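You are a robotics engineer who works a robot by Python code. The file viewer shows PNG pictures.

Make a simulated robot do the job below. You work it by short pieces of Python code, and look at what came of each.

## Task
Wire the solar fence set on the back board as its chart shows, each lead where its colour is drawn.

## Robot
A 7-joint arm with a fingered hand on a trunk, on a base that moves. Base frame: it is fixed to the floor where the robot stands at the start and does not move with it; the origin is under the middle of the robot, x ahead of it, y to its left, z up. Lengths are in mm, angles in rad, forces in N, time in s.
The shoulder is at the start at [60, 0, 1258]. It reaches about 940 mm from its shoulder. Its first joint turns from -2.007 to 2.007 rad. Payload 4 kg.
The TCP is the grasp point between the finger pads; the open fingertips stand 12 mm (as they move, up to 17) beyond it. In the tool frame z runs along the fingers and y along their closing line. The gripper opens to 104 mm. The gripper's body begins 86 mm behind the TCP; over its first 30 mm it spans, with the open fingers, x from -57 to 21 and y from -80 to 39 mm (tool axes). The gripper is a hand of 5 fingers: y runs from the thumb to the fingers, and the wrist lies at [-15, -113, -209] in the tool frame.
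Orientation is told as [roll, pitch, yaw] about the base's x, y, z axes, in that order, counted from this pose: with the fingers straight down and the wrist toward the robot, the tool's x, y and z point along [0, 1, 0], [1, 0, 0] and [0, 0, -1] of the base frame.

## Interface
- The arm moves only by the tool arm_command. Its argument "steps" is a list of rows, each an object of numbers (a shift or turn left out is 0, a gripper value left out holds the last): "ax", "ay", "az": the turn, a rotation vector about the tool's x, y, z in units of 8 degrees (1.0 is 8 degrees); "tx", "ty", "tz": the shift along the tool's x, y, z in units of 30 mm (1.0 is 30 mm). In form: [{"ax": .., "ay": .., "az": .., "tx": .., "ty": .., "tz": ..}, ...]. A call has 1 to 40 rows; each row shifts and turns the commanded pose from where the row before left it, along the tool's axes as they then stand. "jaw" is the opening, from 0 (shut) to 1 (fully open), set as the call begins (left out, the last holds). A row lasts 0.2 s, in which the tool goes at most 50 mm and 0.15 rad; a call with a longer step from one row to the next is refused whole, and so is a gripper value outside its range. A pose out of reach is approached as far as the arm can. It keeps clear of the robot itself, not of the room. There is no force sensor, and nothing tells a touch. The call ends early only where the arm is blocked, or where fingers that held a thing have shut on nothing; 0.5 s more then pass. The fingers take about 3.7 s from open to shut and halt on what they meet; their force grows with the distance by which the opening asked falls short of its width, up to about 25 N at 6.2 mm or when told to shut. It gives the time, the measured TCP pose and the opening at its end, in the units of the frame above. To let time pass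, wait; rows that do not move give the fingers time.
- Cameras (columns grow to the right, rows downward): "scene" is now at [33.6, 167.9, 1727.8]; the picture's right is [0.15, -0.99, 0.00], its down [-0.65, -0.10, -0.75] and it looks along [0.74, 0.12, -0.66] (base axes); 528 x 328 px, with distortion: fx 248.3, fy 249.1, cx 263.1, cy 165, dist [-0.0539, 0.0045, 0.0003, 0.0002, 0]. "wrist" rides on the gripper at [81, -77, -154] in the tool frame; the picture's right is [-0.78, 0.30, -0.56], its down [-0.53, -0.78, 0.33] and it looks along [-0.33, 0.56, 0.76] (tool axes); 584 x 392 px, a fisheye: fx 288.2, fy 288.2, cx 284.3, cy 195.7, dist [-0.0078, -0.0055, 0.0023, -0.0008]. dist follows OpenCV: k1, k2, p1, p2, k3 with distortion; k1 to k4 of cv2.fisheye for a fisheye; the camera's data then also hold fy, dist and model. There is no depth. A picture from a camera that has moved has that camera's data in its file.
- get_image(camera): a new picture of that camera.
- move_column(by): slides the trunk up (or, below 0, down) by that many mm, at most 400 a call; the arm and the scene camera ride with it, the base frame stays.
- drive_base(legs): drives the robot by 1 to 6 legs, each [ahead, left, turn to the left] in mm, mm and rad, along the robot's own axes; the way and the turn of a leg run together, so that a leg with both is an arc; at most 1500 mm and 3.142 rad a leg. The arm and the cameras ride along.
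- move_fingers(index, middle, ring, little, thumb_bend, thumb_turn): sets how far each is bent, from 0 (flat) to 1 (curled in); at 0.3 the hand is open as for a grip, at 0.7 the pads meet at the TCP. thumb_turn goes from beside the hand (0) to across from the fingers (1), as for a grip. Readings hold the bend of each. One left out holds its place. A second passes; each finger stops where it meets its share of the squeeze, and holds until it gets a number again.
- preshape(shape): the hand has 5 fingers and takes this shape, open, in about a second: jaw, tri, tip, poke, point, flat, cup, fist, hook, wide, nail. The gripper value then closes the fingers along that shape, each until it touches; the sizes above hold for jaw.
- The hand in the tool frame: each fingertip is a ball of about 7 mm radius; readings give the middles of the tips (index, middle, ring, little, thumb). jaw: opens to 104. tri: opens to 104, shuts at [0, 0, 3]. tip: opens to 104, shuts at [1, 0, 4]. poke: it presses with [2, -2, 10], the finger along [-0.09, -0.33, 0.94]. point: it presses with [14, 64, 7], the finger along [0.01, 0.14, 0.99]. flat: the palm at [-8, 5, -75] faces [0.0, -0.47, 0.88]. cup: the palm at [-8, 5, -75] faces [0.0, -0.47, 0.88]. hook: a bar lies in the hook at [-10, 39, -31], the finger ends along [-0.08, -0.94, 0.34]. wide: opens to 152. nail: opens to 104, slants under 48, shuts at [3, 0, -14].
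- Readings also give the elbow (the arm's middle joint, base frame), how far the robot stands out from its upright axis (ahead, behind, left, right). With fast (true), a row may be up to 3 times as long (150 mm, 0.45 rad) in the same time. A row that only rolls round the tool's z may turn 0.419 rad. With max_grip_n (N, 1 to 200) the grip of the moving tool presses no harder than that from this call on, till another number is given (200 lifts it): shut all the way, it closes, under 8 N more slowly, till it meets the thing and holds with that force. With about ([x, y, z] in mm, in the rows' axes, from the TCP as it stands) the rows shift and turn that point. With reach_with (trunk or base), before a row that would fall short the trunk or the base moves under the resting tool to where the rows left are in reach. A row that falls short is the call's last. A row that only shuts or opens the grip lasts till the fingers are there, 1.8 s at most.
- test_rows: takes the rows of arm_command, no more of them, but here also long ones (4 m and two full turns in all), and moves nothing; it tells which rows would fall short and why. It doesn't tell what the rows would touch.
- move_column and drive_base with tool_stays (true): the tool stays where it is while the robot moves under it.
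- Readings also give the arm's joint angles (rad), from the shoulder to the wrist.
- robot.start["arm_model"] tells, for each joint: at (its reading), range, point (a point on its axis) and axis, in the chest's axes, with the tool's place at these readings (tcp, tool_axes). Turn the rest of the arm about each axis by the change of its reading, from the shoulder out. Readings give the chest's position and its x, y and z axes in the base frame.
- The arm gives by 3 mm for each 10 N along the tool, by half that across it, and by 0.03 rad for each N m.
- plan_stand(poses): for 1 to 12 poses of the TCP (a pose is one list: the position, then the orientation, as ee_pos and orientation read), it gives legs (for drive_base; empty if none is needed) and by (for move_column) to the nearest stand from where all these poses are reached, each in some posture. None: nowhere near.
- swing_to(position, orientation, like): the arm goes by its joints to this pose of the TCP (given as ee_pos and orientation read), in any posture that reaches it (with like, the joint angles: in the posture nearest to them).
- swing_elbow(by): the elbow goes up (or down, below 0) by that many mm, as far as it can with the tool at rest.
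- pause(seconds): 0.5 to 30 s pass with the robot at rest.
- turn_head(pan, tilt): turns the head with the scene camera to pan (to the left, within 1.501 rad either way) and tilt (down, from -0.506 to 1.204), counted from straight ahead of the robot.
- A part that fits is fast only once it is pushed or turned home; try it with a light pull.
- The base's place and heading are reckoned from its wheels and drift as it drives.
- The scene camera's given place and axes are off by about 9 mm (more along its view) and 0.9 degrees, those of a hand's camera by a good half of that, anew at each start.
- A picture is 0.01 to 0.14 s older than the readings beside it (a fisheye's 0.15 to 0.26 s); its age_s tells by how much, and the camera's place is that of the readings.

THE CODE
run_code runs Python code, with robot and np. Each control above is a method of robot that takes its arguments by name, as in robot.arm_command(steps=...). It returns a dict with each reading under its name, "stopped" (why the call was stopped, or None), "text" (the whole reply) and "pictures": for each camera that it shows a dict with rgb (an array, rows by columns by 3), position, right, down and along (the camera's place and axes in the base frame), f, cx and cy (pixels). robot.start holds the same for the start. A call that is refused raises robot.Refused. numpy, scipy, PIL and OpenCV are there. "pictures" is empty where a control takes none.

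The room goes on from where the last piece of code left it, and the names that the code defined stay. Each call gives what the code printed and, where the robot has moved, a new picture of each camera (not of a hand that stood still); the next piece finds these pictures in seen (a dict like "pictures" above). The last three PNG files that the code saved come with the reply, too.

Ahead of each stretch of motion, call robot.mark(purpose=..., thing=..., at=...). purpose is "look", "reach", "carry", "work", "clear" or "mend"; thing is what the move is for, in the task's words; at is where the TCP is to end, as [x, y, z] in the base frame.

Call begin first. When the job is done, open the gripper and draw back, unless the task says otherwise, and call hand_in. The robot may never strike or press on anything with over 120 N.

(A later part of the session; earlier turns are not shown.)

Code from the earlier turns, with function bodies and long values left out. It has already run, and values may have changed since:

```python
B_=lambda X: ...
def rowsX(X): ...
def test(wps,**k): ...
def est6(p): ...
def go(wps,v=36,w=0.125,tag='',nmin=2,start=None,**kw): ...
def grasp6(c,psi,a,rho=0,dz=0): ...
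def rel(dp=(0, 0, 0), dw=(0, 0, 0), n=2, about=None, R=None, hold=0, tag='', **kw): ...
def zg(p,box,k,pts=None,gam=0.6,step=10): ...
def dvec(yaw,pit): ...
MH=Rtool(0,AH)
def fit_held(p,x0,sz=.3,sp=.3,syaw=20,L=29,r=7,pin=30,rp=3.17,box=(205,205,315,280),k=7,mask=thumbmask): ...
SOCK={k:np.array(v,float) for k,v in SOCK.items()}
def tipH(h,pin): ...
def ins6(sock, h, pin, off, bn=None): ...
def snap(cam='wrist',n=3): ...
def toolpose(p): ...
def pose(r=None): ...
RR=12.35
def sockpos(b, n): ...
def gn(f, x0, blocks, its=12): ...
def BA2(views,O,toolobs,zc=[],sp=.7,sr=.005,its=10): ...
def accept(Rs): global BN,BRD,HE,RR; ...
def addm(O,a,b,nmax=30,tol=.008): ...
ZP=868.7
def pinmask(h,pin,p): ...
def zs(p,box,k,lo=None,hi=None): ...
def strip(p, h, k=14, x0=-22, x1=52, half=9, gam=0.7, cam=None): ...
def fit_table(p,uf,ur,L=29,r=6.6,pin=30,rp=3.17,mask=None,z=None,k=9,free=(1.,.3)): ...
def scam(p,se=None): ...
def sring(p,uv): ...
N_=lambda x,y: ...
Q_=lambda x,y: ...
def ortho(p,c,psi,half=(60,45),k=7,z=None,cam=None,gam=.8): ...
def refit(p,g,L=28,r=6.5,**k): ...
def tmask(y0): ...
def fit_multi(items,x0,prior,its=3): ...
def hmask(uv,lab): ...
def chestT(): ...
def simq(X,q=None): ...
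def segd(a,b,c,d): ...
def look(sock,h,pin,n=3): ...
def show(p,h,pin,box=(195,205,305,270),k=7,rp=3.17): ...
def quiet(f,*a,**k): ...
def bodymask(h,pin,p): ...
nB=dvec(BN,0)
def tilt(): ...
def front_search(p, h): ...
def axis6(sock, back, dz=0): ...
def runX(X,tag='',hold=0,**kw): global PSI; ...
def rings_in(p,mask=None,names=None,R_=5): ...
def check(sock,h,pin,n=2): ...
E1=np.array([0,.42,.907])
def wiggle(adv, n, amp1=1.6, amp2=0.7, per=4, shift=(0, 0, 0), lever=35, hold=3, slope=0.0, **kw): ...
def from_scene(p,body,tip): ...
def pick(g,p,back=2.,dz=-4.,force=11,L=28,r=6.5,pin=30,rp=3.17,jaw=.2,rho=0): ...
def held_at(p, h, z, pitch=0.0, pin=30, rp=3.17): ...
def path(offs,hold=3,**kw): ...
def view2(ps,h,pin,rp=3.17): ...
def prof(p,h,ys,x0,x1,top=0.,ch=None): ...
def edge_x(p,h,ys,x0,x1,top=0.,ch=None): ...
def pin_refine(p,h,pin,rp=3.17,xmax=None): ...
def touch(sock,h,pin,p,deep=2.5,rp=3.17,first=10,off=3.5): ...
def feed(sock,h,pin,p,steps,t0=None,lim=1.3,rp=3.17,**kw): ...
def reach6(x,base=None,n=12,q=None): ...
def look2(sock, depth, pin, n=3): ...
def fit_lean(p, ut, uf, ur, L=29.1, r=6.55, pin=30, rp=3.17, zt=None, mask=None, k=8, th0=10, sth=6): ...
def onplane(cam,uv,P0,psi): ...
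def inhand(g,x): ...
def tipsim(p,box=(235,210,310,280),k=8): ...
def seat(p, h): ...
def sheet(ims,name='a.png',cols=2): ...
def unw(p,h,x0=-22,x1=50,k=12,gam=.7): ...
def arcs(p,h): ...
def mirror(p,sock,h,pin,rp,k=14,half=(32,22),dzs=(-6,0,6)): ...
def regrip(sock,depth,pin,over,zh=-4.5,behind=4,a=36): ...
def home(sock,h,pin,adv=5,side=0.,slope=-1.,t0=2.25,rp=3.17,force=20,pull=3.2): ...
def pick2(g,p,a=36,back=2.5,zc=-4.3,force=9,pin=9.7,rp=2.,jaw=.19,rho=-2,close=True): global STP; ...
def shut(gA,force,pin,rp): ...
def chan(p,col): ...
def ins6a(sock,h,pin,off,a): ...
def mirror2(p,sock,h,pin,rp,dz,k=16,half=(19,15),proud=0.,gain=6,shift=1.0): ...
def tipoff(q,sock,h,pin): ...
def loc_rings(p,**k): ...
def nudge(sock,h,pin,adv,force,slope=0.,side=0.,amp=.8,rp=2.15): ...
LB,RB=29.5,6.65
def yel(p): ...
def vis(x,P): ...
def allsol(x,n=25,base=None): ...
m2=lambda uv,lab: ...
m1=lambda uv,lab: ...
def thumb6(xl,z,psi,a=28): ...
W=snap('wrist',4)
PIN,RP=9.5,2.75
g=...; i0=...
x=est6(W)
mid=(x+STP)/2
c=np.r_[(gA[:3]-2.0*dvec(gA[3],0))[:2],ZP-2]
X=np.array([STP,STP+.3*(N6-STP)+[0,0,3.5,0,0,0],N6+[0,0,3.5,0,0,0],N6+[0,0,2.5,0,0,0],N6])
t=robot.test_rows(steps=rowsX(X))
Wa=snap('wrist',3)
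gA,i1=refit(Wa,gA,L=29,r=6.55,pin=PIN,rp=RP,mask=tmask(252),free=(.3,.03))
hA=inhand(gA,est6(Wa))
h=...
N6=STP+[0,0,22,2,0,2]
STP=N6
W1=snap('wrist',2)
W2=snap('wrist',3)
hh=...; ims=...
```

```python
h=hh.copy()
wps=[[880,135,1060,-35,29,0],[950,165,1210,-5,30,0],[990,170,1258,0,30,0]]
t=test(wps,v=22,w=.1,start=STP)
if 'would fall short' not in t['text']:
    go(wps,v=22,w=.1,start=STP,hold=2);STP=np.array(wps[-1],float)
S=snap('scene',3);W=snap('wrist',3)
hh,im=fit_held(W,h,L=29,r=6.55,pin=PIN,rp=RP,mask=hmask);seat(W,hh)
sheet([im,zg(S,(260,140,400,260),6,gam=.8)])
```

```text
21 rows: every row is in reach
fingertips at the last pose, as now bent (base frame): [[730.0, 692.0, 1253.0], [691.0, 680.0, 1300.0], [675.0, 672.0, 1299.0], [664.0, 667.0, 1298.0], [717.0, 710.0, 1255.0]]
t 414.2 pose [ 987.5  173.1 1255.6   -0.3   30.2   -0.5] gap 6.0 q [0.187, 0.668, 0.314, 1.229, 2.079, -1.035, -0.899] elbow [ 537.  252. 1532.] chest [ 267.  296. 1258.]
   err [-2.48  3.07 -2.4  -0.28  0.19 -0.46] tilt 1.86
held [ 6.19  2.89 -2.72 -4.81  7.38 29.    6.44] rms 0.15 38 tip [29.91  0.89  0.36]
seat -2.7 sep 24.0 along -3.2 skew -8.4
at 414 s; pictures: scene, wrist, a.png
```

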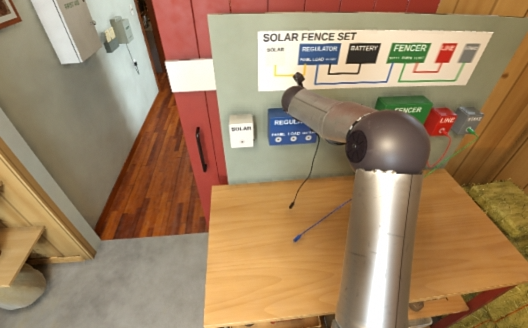

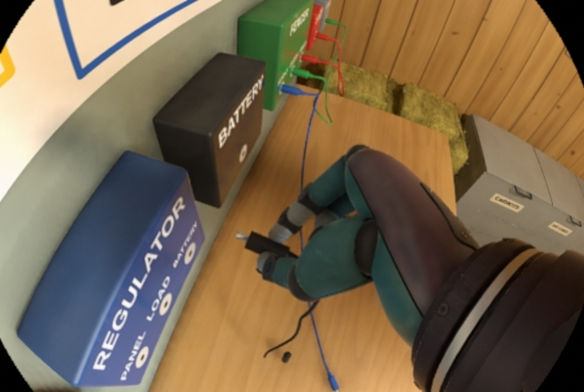

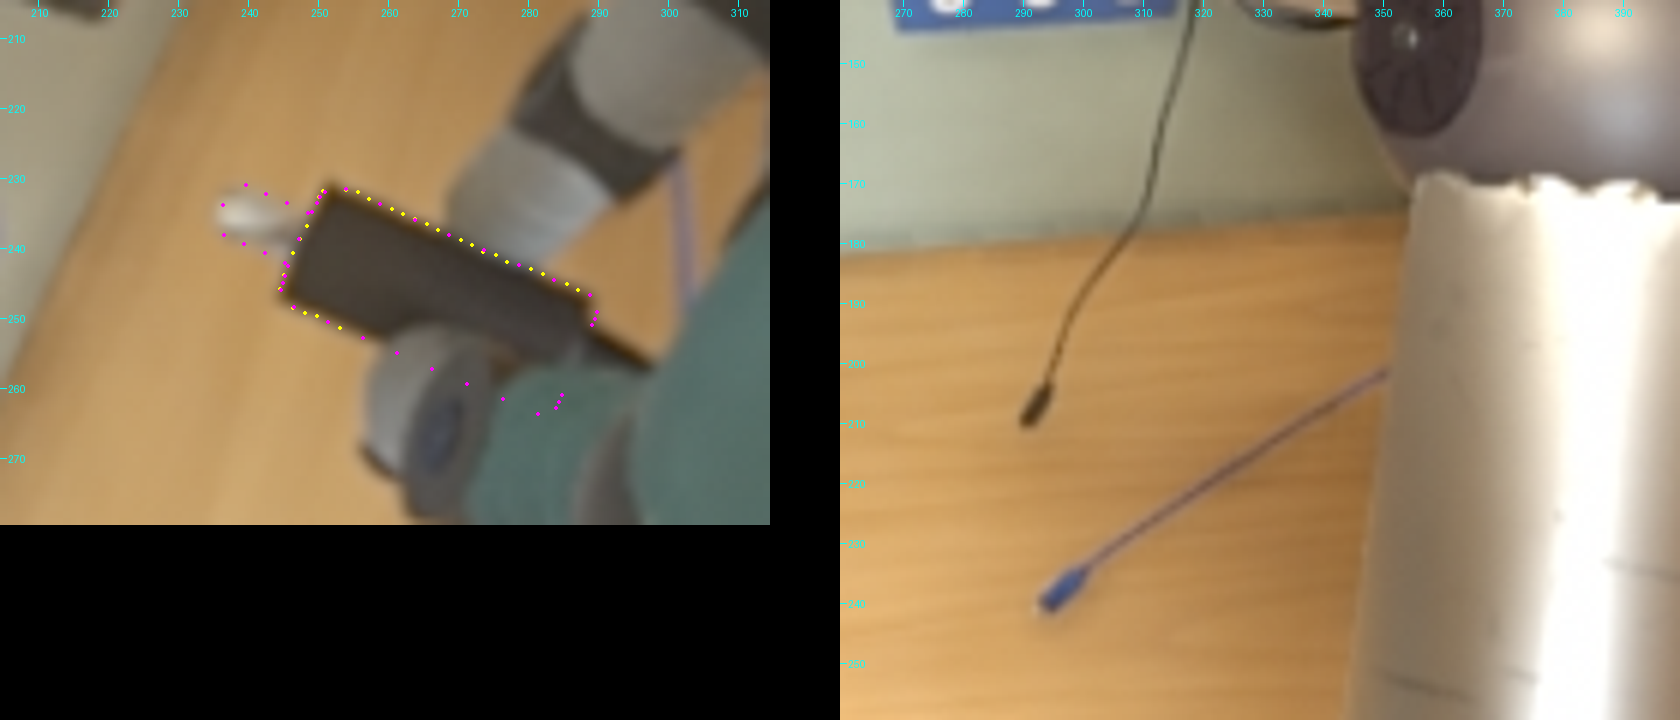

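```python
wps=[[995,150,1236,0,30,0],[1010,85,1195,2,31,0],[1020,19,1168,4,32,0]]
go(wps,v=18,w=.1,start=STP,hold=3);STP=np.array(wps[-1],float)
S=snap('scene',3);W=snap('wrist',4)
hh,im=fit_held(W,h,L=29,r=6.55,pin=PIN,rp=RP,mask=hmask);seat(W,hh)
sheet([im,zg(S,(260,140,400,260),6,gam=.8)])
```

```text
t 420.1 pose [1018.6   22.4 1168.6    3.7   32.5   -0.2] gap 6.0 q [0.419, 0.881, 0.262, 1.134, 2.018, -0.677, -1.012] elbow [ 570.  182. 1478.] chest [ 267.  295. 1258.]
   err [-1.41  3.37  0.6  -0.27  0.49 -0.17] tilt 1.97
held [ 6.31  2.94 -2.72 -4.01  7.36 29.    6.44] rms 0.17 38 tip [30.06  1.27  0.36]
seat -2.8 sep 24.0 along -3.3 skew -7.6
at 420 s; pictures: scene, wrist, a.png
```

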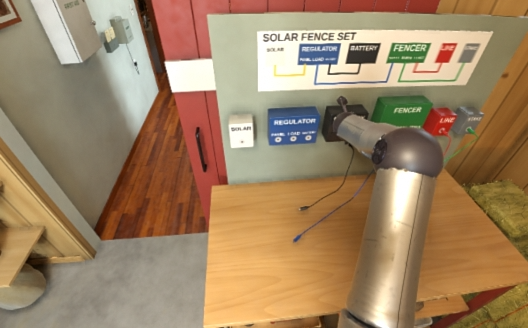

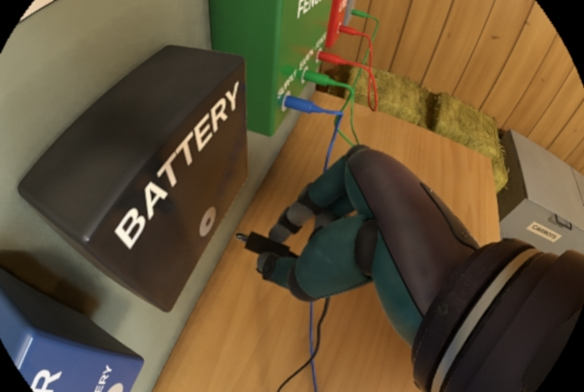

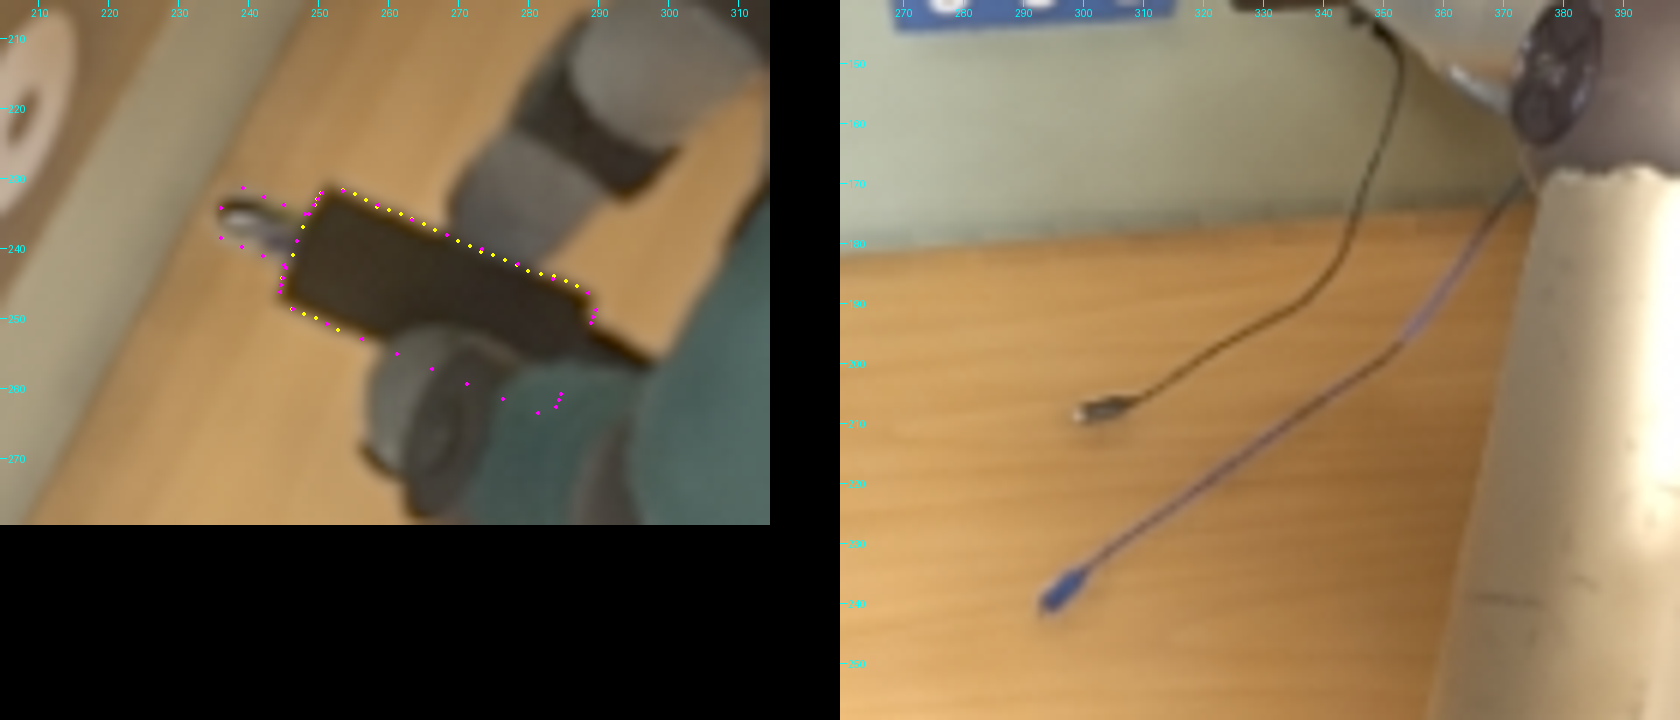

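```python
k1=from_scene(S,(304,207.5),(299,208.5));print('k1',k1)
h,im=held_at(W,hh,-9.8,pitch=9.,pin=PIN,rp=RP)
p=look('bat',h,PIN,n=4)
tg=ins6a('bat',h,PIN,16,32);print(tg)
go([tg],v=8,start=est6(p),hold=3)
p=look('bat',h,PIN,n=8)
hq,im=quiet(fit_held,p,h,L=LB,r=RB,pin=PIN,rp=RP,mask=hmask,sz=.05,sp=.05);print(hq)
sheet([zg(p,(165,195,305,275),6),mirror(p,'bat',h,PIN,RP)]+[mirror2(p,'bat',h,PIN,RP,dz) for dz in (-4,0,4)],cols=2)
```

```text
k1 [962.225 179.315 868.7    97.644   0.   ]
held [ 8.1  -0.21 -9.8  -3.22  9.   29.55  6.68] rms 0.16 40 tip [32.01 -1.55 -6.01]
bat uv [207.42 221.12] v,z,r [  18.62 1154.44   12.37] rms 0.12 48
d [ 0.5  -0.25  1.03 -0.13 -2.41 -0.07]
to face [27.97 -2.77 -2.33 -0.96 -5.51  0.14] [1.4, 9.5, 4.4] [0.4, -14.4, 3.1]
[1030.368   19.044 1165.103    2.772   32.       0.   ]
t 421.5 pose [1028.3   18.4 1165.1    3.3   31.9   -0. ] gap 6.0 q [0.412, 0.925, 0.272, 1.068, 2.032, -0.71, -1.044] elbow [ 582.  176. 1468.] chest [ 267.  295. 1258.]
   err [-2.04 -0.62 -0.    0.5  -0.14 -0.  ] tilt 2.05
bat uv [216.51 226.19] v,z,r [  17.48 1153.94   12.36] rms 0.11 48
d [ 0.72  0.62  0.92  0.11 -0.69 -1.2 ]
to face [17.27 -0.03  2.16 -0.4  -4.82 -0.02] [1.4, 9.5, 4.4] [0.4, -14.4, 3.1]
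[ 8.07  -0.239 -9.799 -3.068  9.001 29.592  6.66 ]
-6 [202.3 220.2]
0 [197.5 218.2]
6 [192.5 216. ]
at 422 s; pictures: scene, wrist, a.png
```

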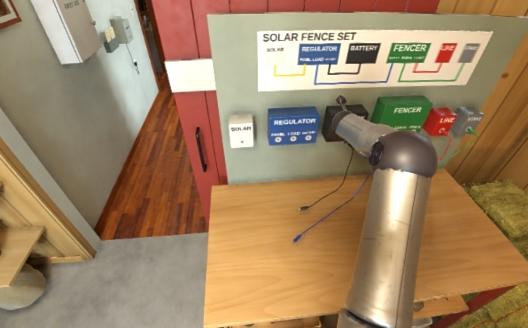

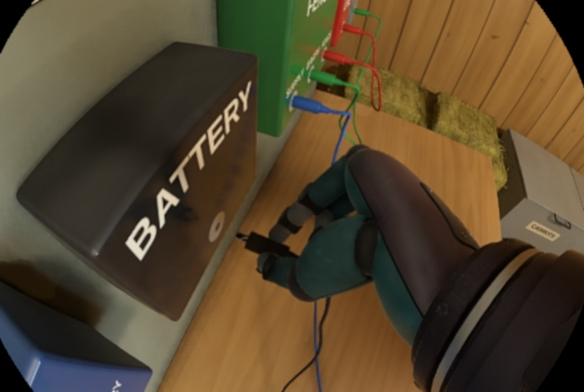

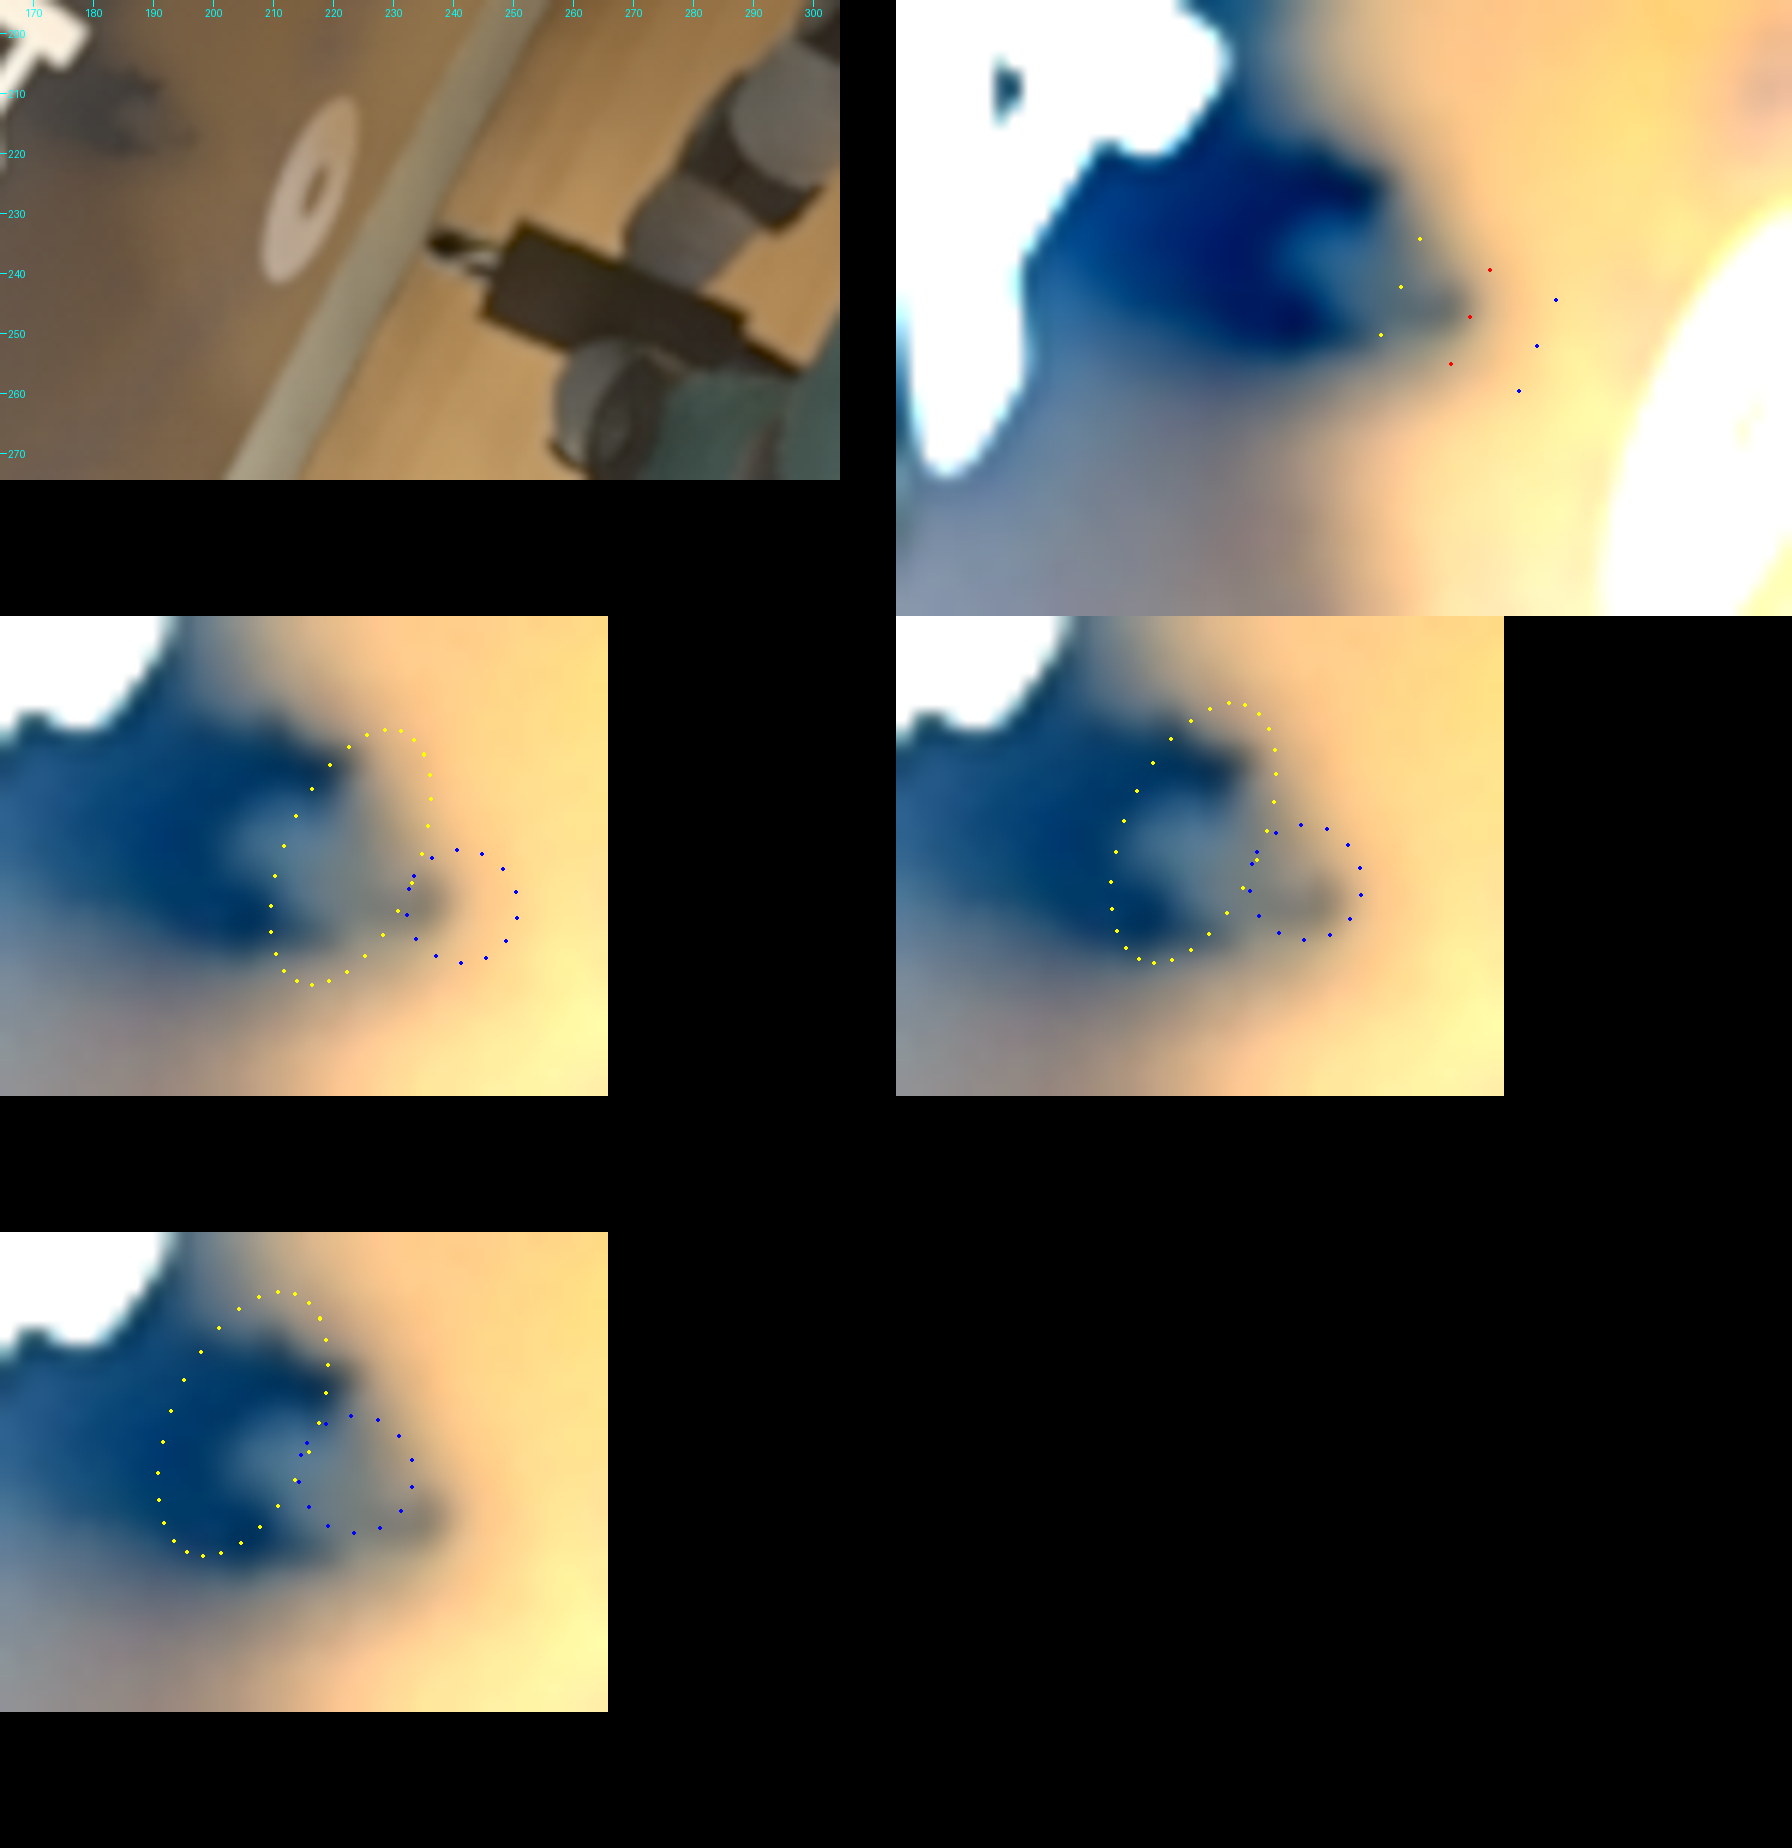

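```python
robot.mark(purpose='work',thing='black plug into BATTERY box socket',at=B_(ins6(SOCK['bat'],h,PIN,-PIN)[:3]).round().tolist())
h=hq.copy();sk='bat'
quiet(go,[ins6a(sk,h,PIN,3.5,31)],v=6,w=.05,start=est6(p),hold=3)
a=check(sk,h,PIN,4);T=tipoff(a,sk,h,PIN)
view2([a],h,PIN,RP);print(RR)
```

```text
t 423.0 to face [ 3.36  1.03  3.9  -0.   -3.97  0.49] slip 0.01 dy,dyaw [-0.01 -0.17] depth -3.34 tilt 2.19 6.0 [1.4, 9.5, 4.4] [0.4, -14.4, 3.1]
      in-picture offset 0.75
   tip vs socket [-2.67 -1.07 -1.73] across -0.25 along ray -2.02
12.324125050445128
at 423 s; pictures: scene, wrist, a.png
```

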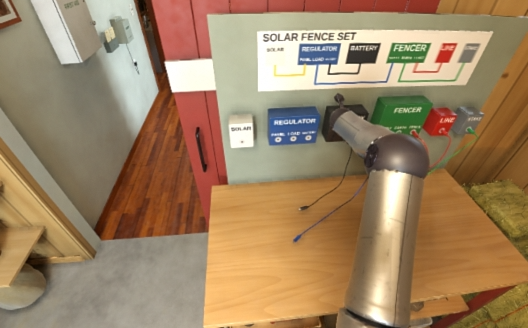

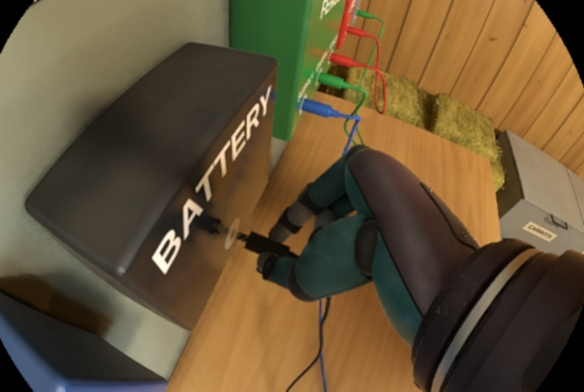

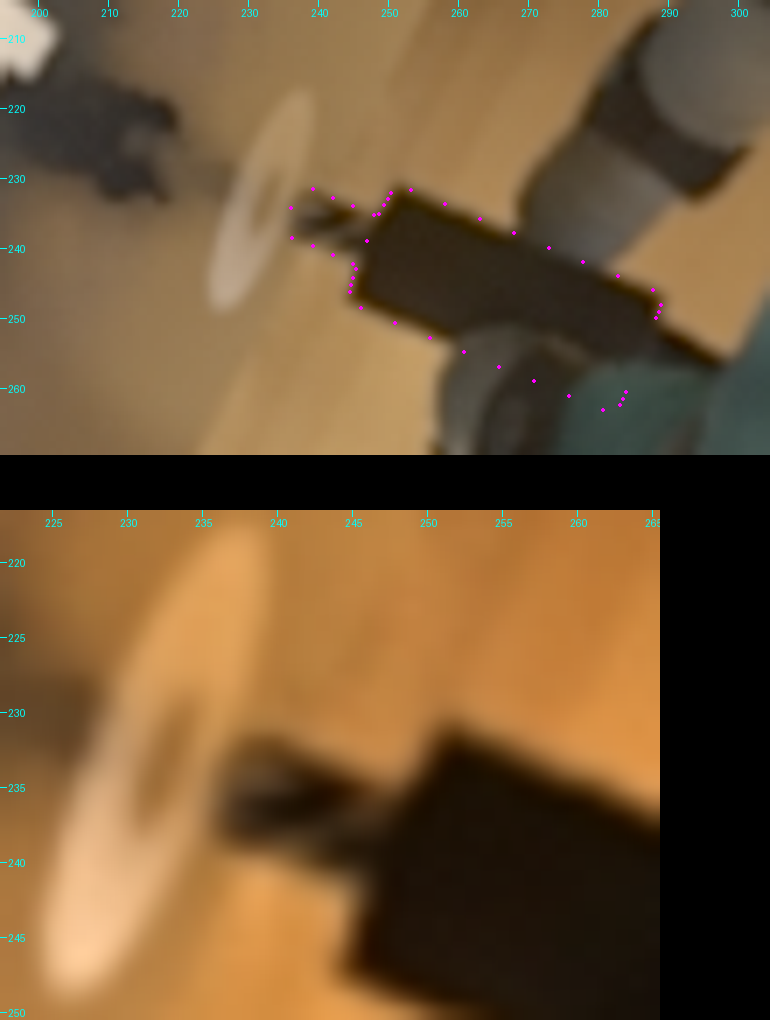

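```python
sh=np.r_[-0.8*E1,0,0,0]
quiet(go,[ins6a(sk,h,PIN,2,31)+sh,ins6a(sk,h,PIN,-2.4,30)+sh],v=2.5,w=.05,start=est6(a),hold=3)
b=check(sk,h,PIN,4);T=tipoff(b,sk,h,PIN);seat(b,b['h'])
view2([a,b],h,PIN,RP)
```

```text
t 425.1 to face [-1.56  0.49  1.61 -0.01 -2.82 -0.2 ] slip -0.67 dy,dyaw [0.44 0.2 ] depth 0.88 tilt 1.83 7.1 [1.2, 7.8, 4.9] [0.4, -14.4, 3.1]
      in-picture offset 0.69
   tip vs socket [ 2.06 -0.43 -0.09] across -0.35 along ray -0.26
seat -1.4 sep 22.3 along -3.4 skew -6.8
at 425 s; pictures: scene, wrist, a.png
```

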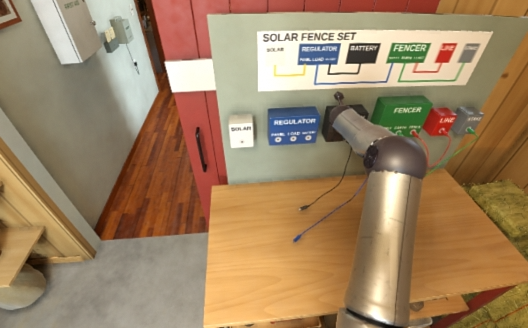

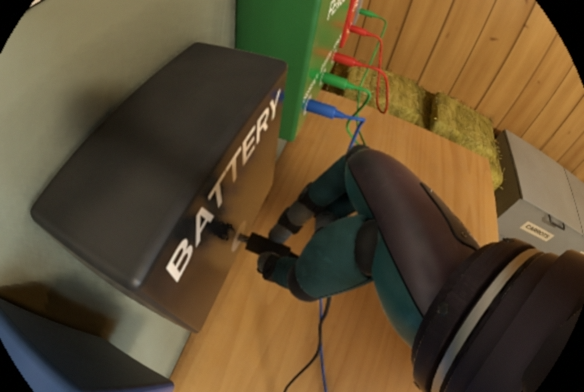

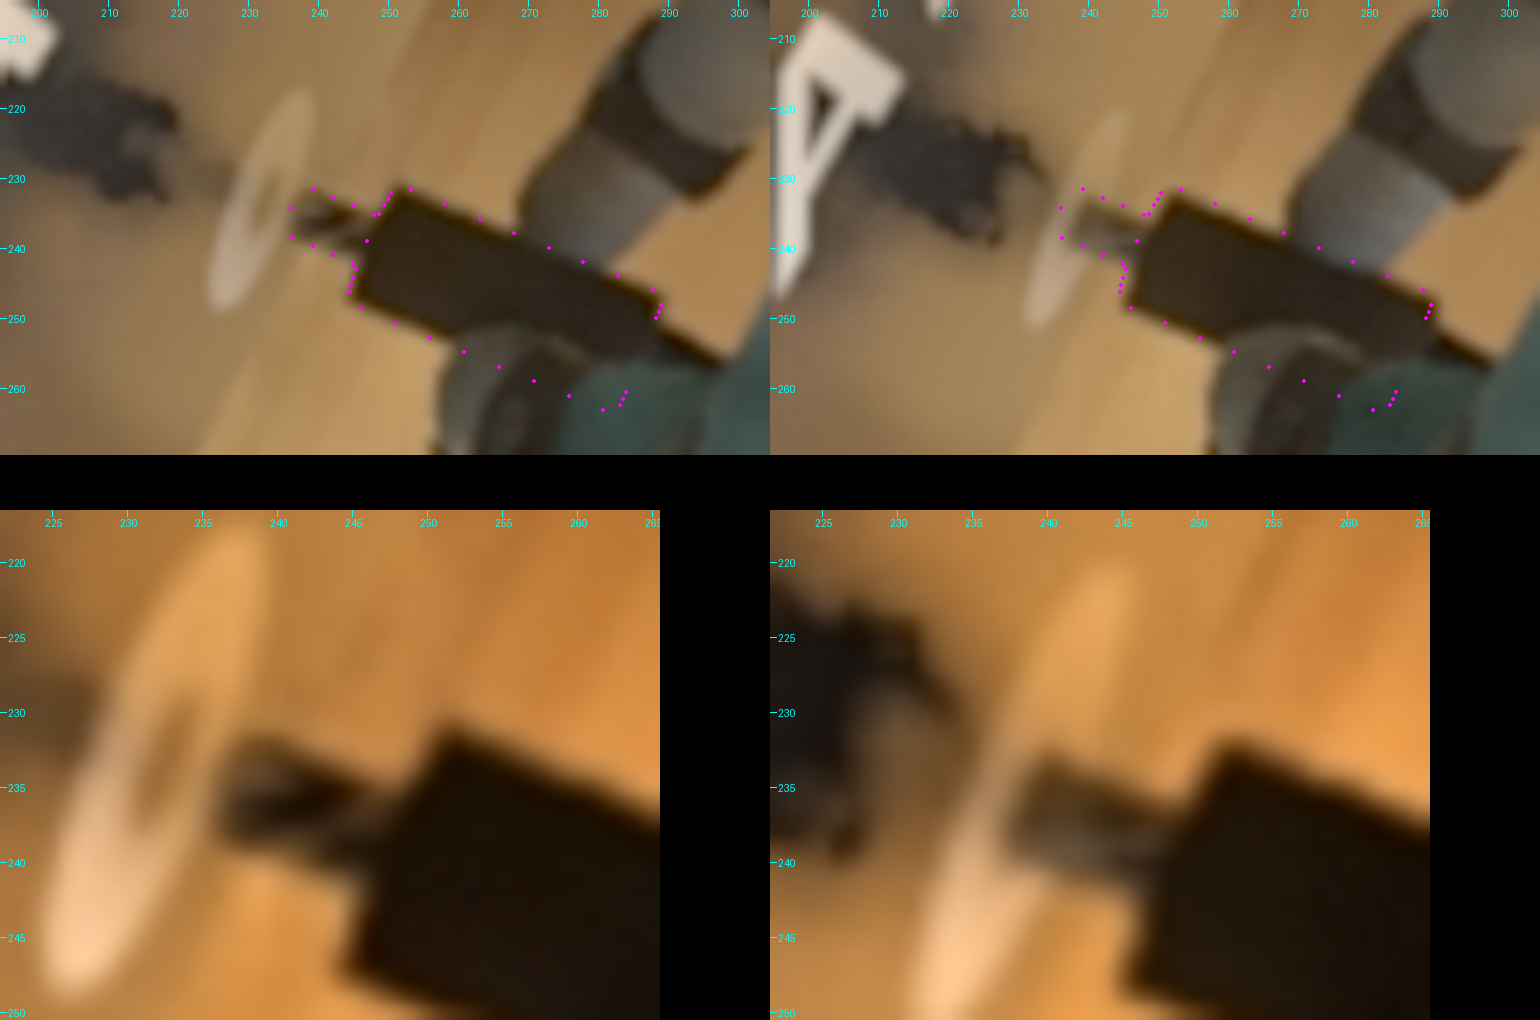

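```python
quiet(rel,nB*.5,[0,2.5,0],n=2,about=MH.T@tipH(h,PIN))
c1=nudge(sk,h,PIN,3.0,12,slope=0.,side=-.3,rp=RP);tipoff(c1,sk,h,PIN)
view2([b,c1],h,PIN,RP)
```

```text
t 427.1 to face [-3.75  0.24 -2.12  0.39 -0.16 -0.46] slip -1.13 dy,dyaw [0.01 2.41] depth 2.63 tilt 1.39 7.8 [0.6, 9.6, 4.1] [1.0, -12.5, 3.0]
      in-picture offset -1.2
seat -4.4 sep 22.1 along -2.9 skew -1.0
   tip vs socket [ 3.78 -0.36  2.19] across -1.25 along ray 1.84
at 427 s; pictures: scene, wrist, a.png
```

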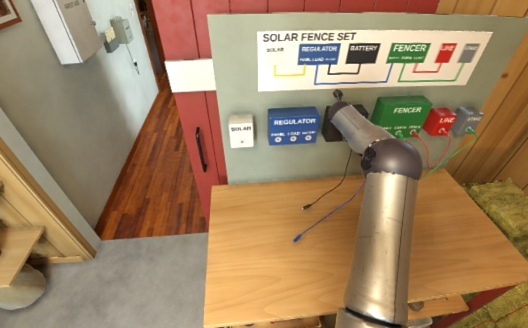

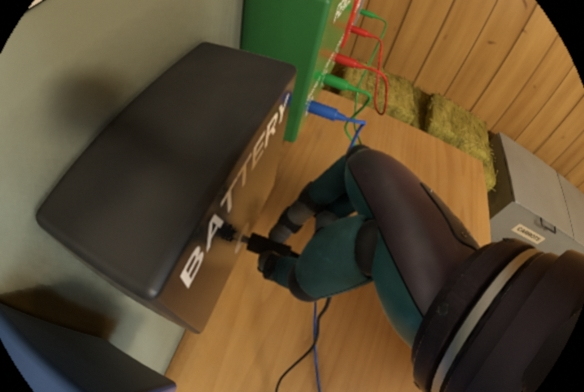

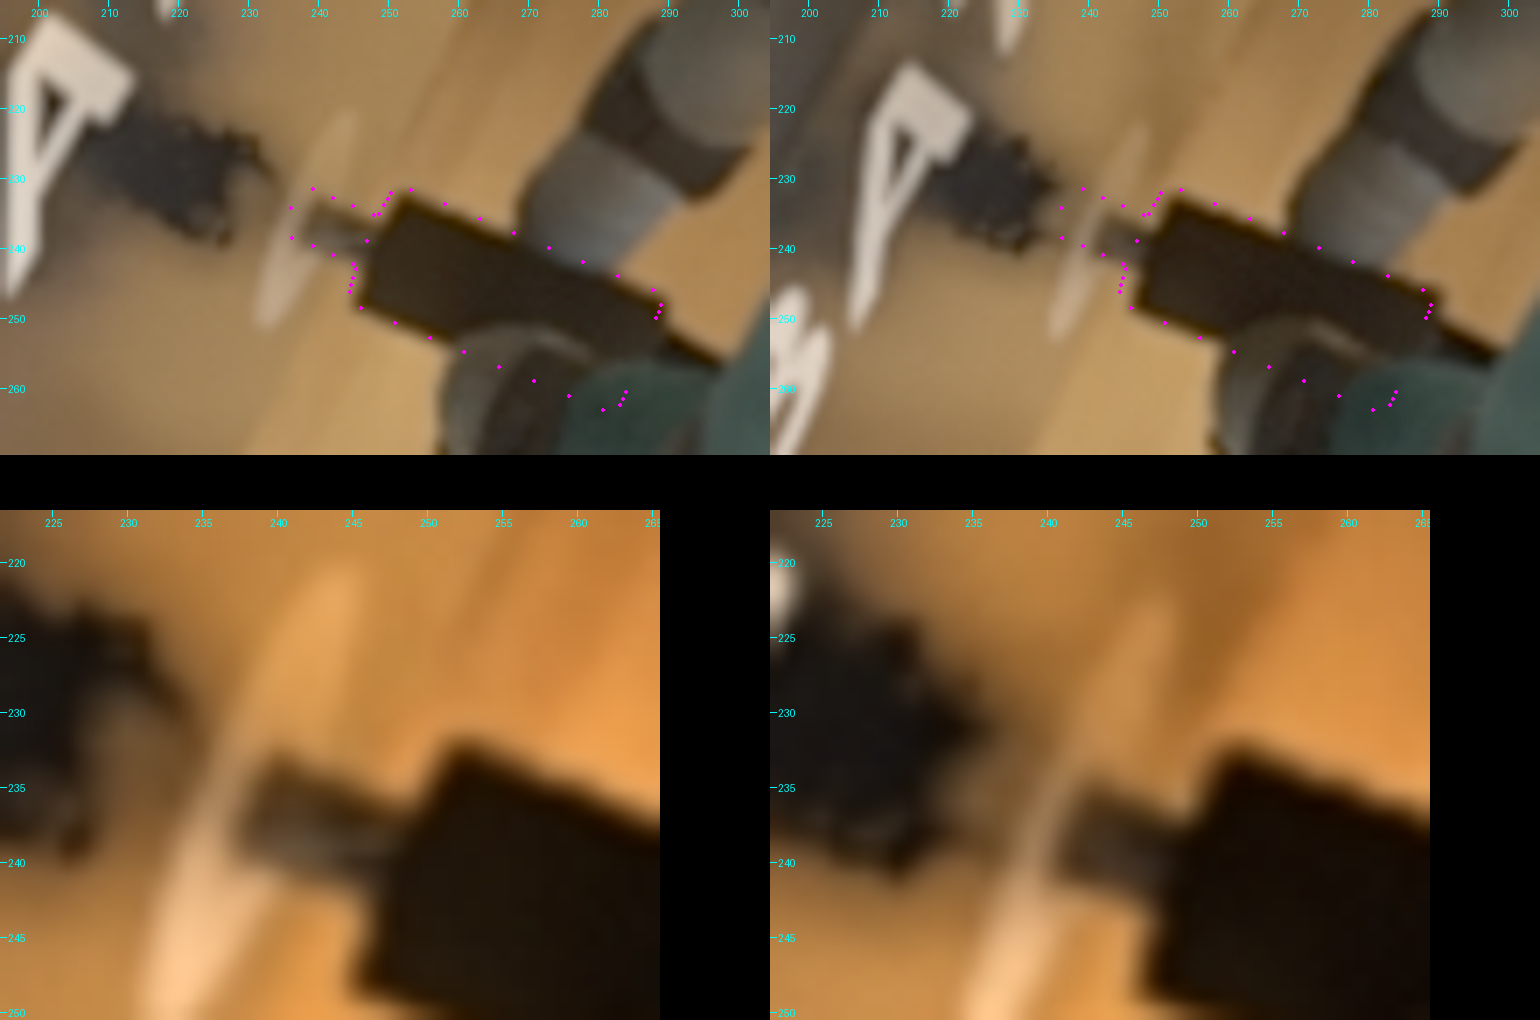

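```python
c2=nudge(sk,h,PIN,3.0,14,slope=-1.6,side=.4,rp=RP);tipoff(c2,sk,h,PIN)
view2([c1,c2],h,PIN,RP)
```

```text
t 428.4 to face [-6.03  1.14 -0.19  0.45 -0.12 -0.43] slip -1.96 dy,dyaw [-0.03  1.71] depth 4.07 tilt 0.75 7.3 [0.6, 9.6, 4.1] [1.0, -12.5, 3.0]
      in-picture offset -1.25
seat -4.4 sep 22.1 along -2.2 skew -1.7
   tip vs socket [ 6.05 -1.29  0.24] across -1.28 along ray -0.32
at 428 s; pictures: scene, wrist, a.png
```

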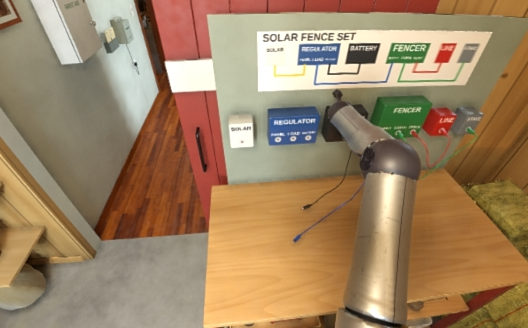

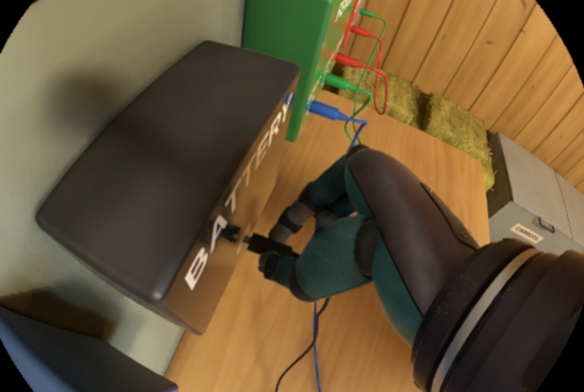

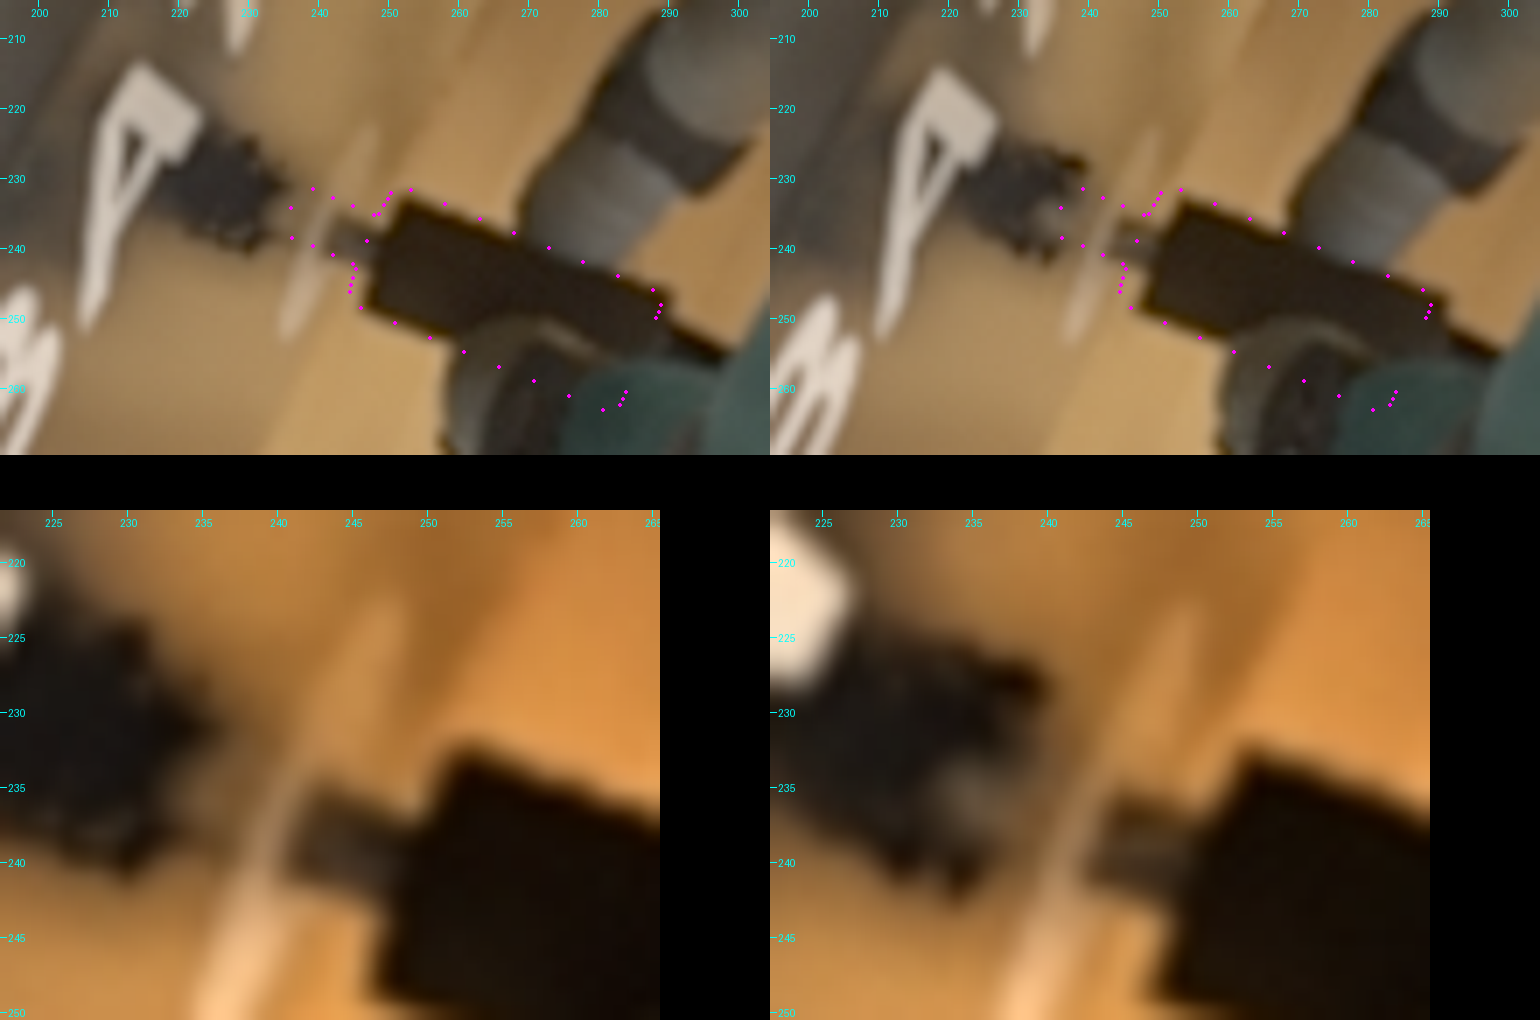

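```python
c3=nudge(sk,h,PIN,3.5,15,slope=-.8,side=.7,rp=RP);tipoff(c3,sk,h,PIN)
view2([c2,c3],h,PIN,RP)
```

```text
t 429.7 to face [-6.82  1.69  0.61  0.5  -0.21 -0.12] slip -2.4 dy,dyaw [0.12 1.39] depth 4.42 tilt 0.0 7.2 [0.3, 7.8, 4.7] [1.0, -12.5, 3.0]
      in-picture offset -1.29
seat -2.3 sep 20.4 along -1.7 skew -2.1
   tip vs socket [ 6.86 -1.93 -0.5 ] across -1.54 along ray -1.26
at 430 s; pictures: scene, wrist, a.png
```

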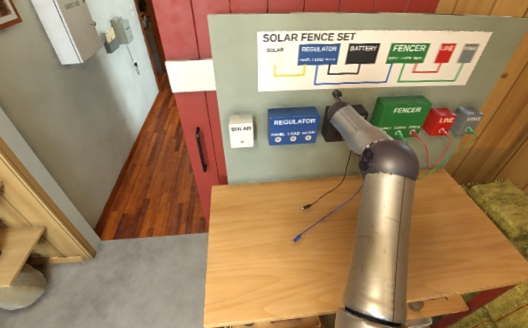

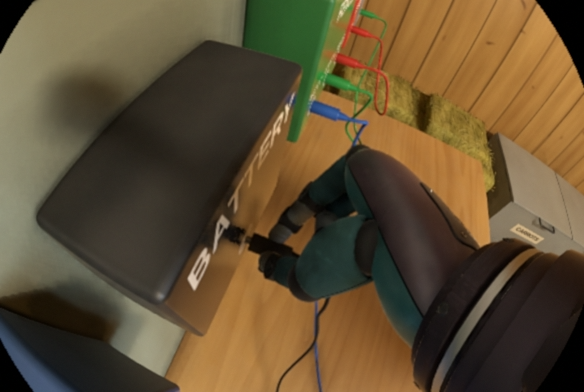

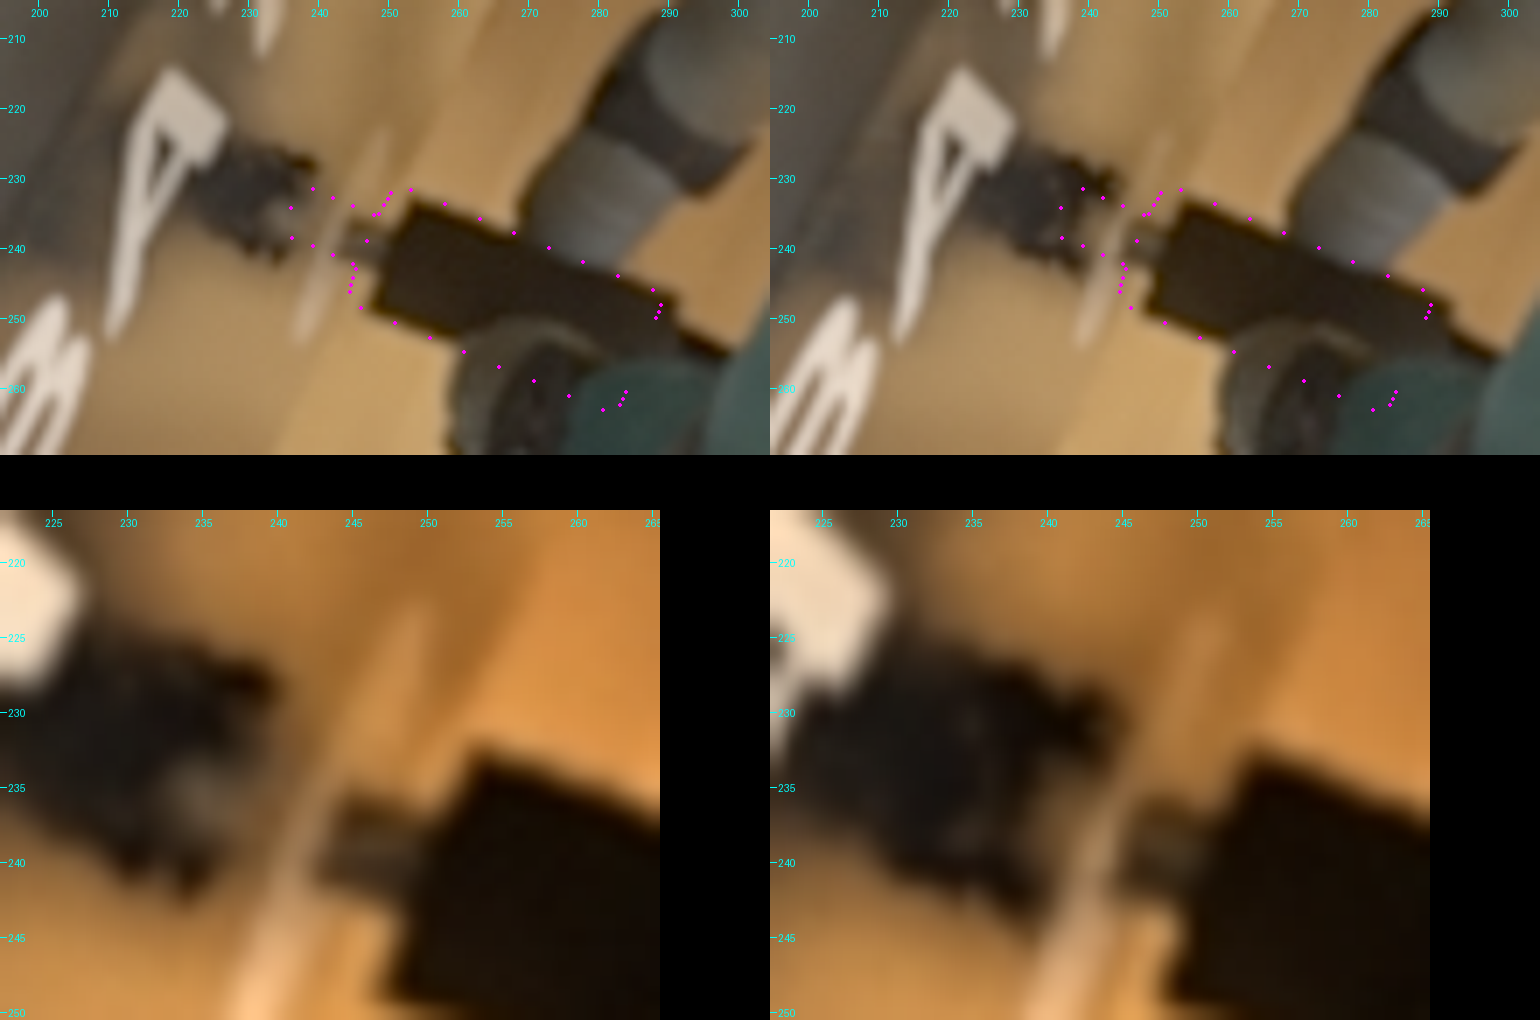

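```python
c4=nudge(sk,h,PIN,4.0,17,slope=-.3,side=.7,amp=1.1,rp=RP);tipoff(c4,sk,h,PIN)
view2([c3,c4],h,PIN,RP)
```

```text
t 431.1 to face [-9.79  0.71 -0.1   0.32 -0.25 -0.41] slip 0.24 dy,dyaw [-0.1   1.35] depth 10.02 tilt -0.19 6.8 [2.0, 8.5, 4.1] [1.0, -12.5, 3.0]
      in-picture offset -0.86
seat -4.0 sep 21.1 along -3.7 skew -5.5
   tip vs socket [ 9.83 -0.8   0.22] across -0.82 along ray -0.14
at 431 s; pictures: scene, wrist, a.png
```

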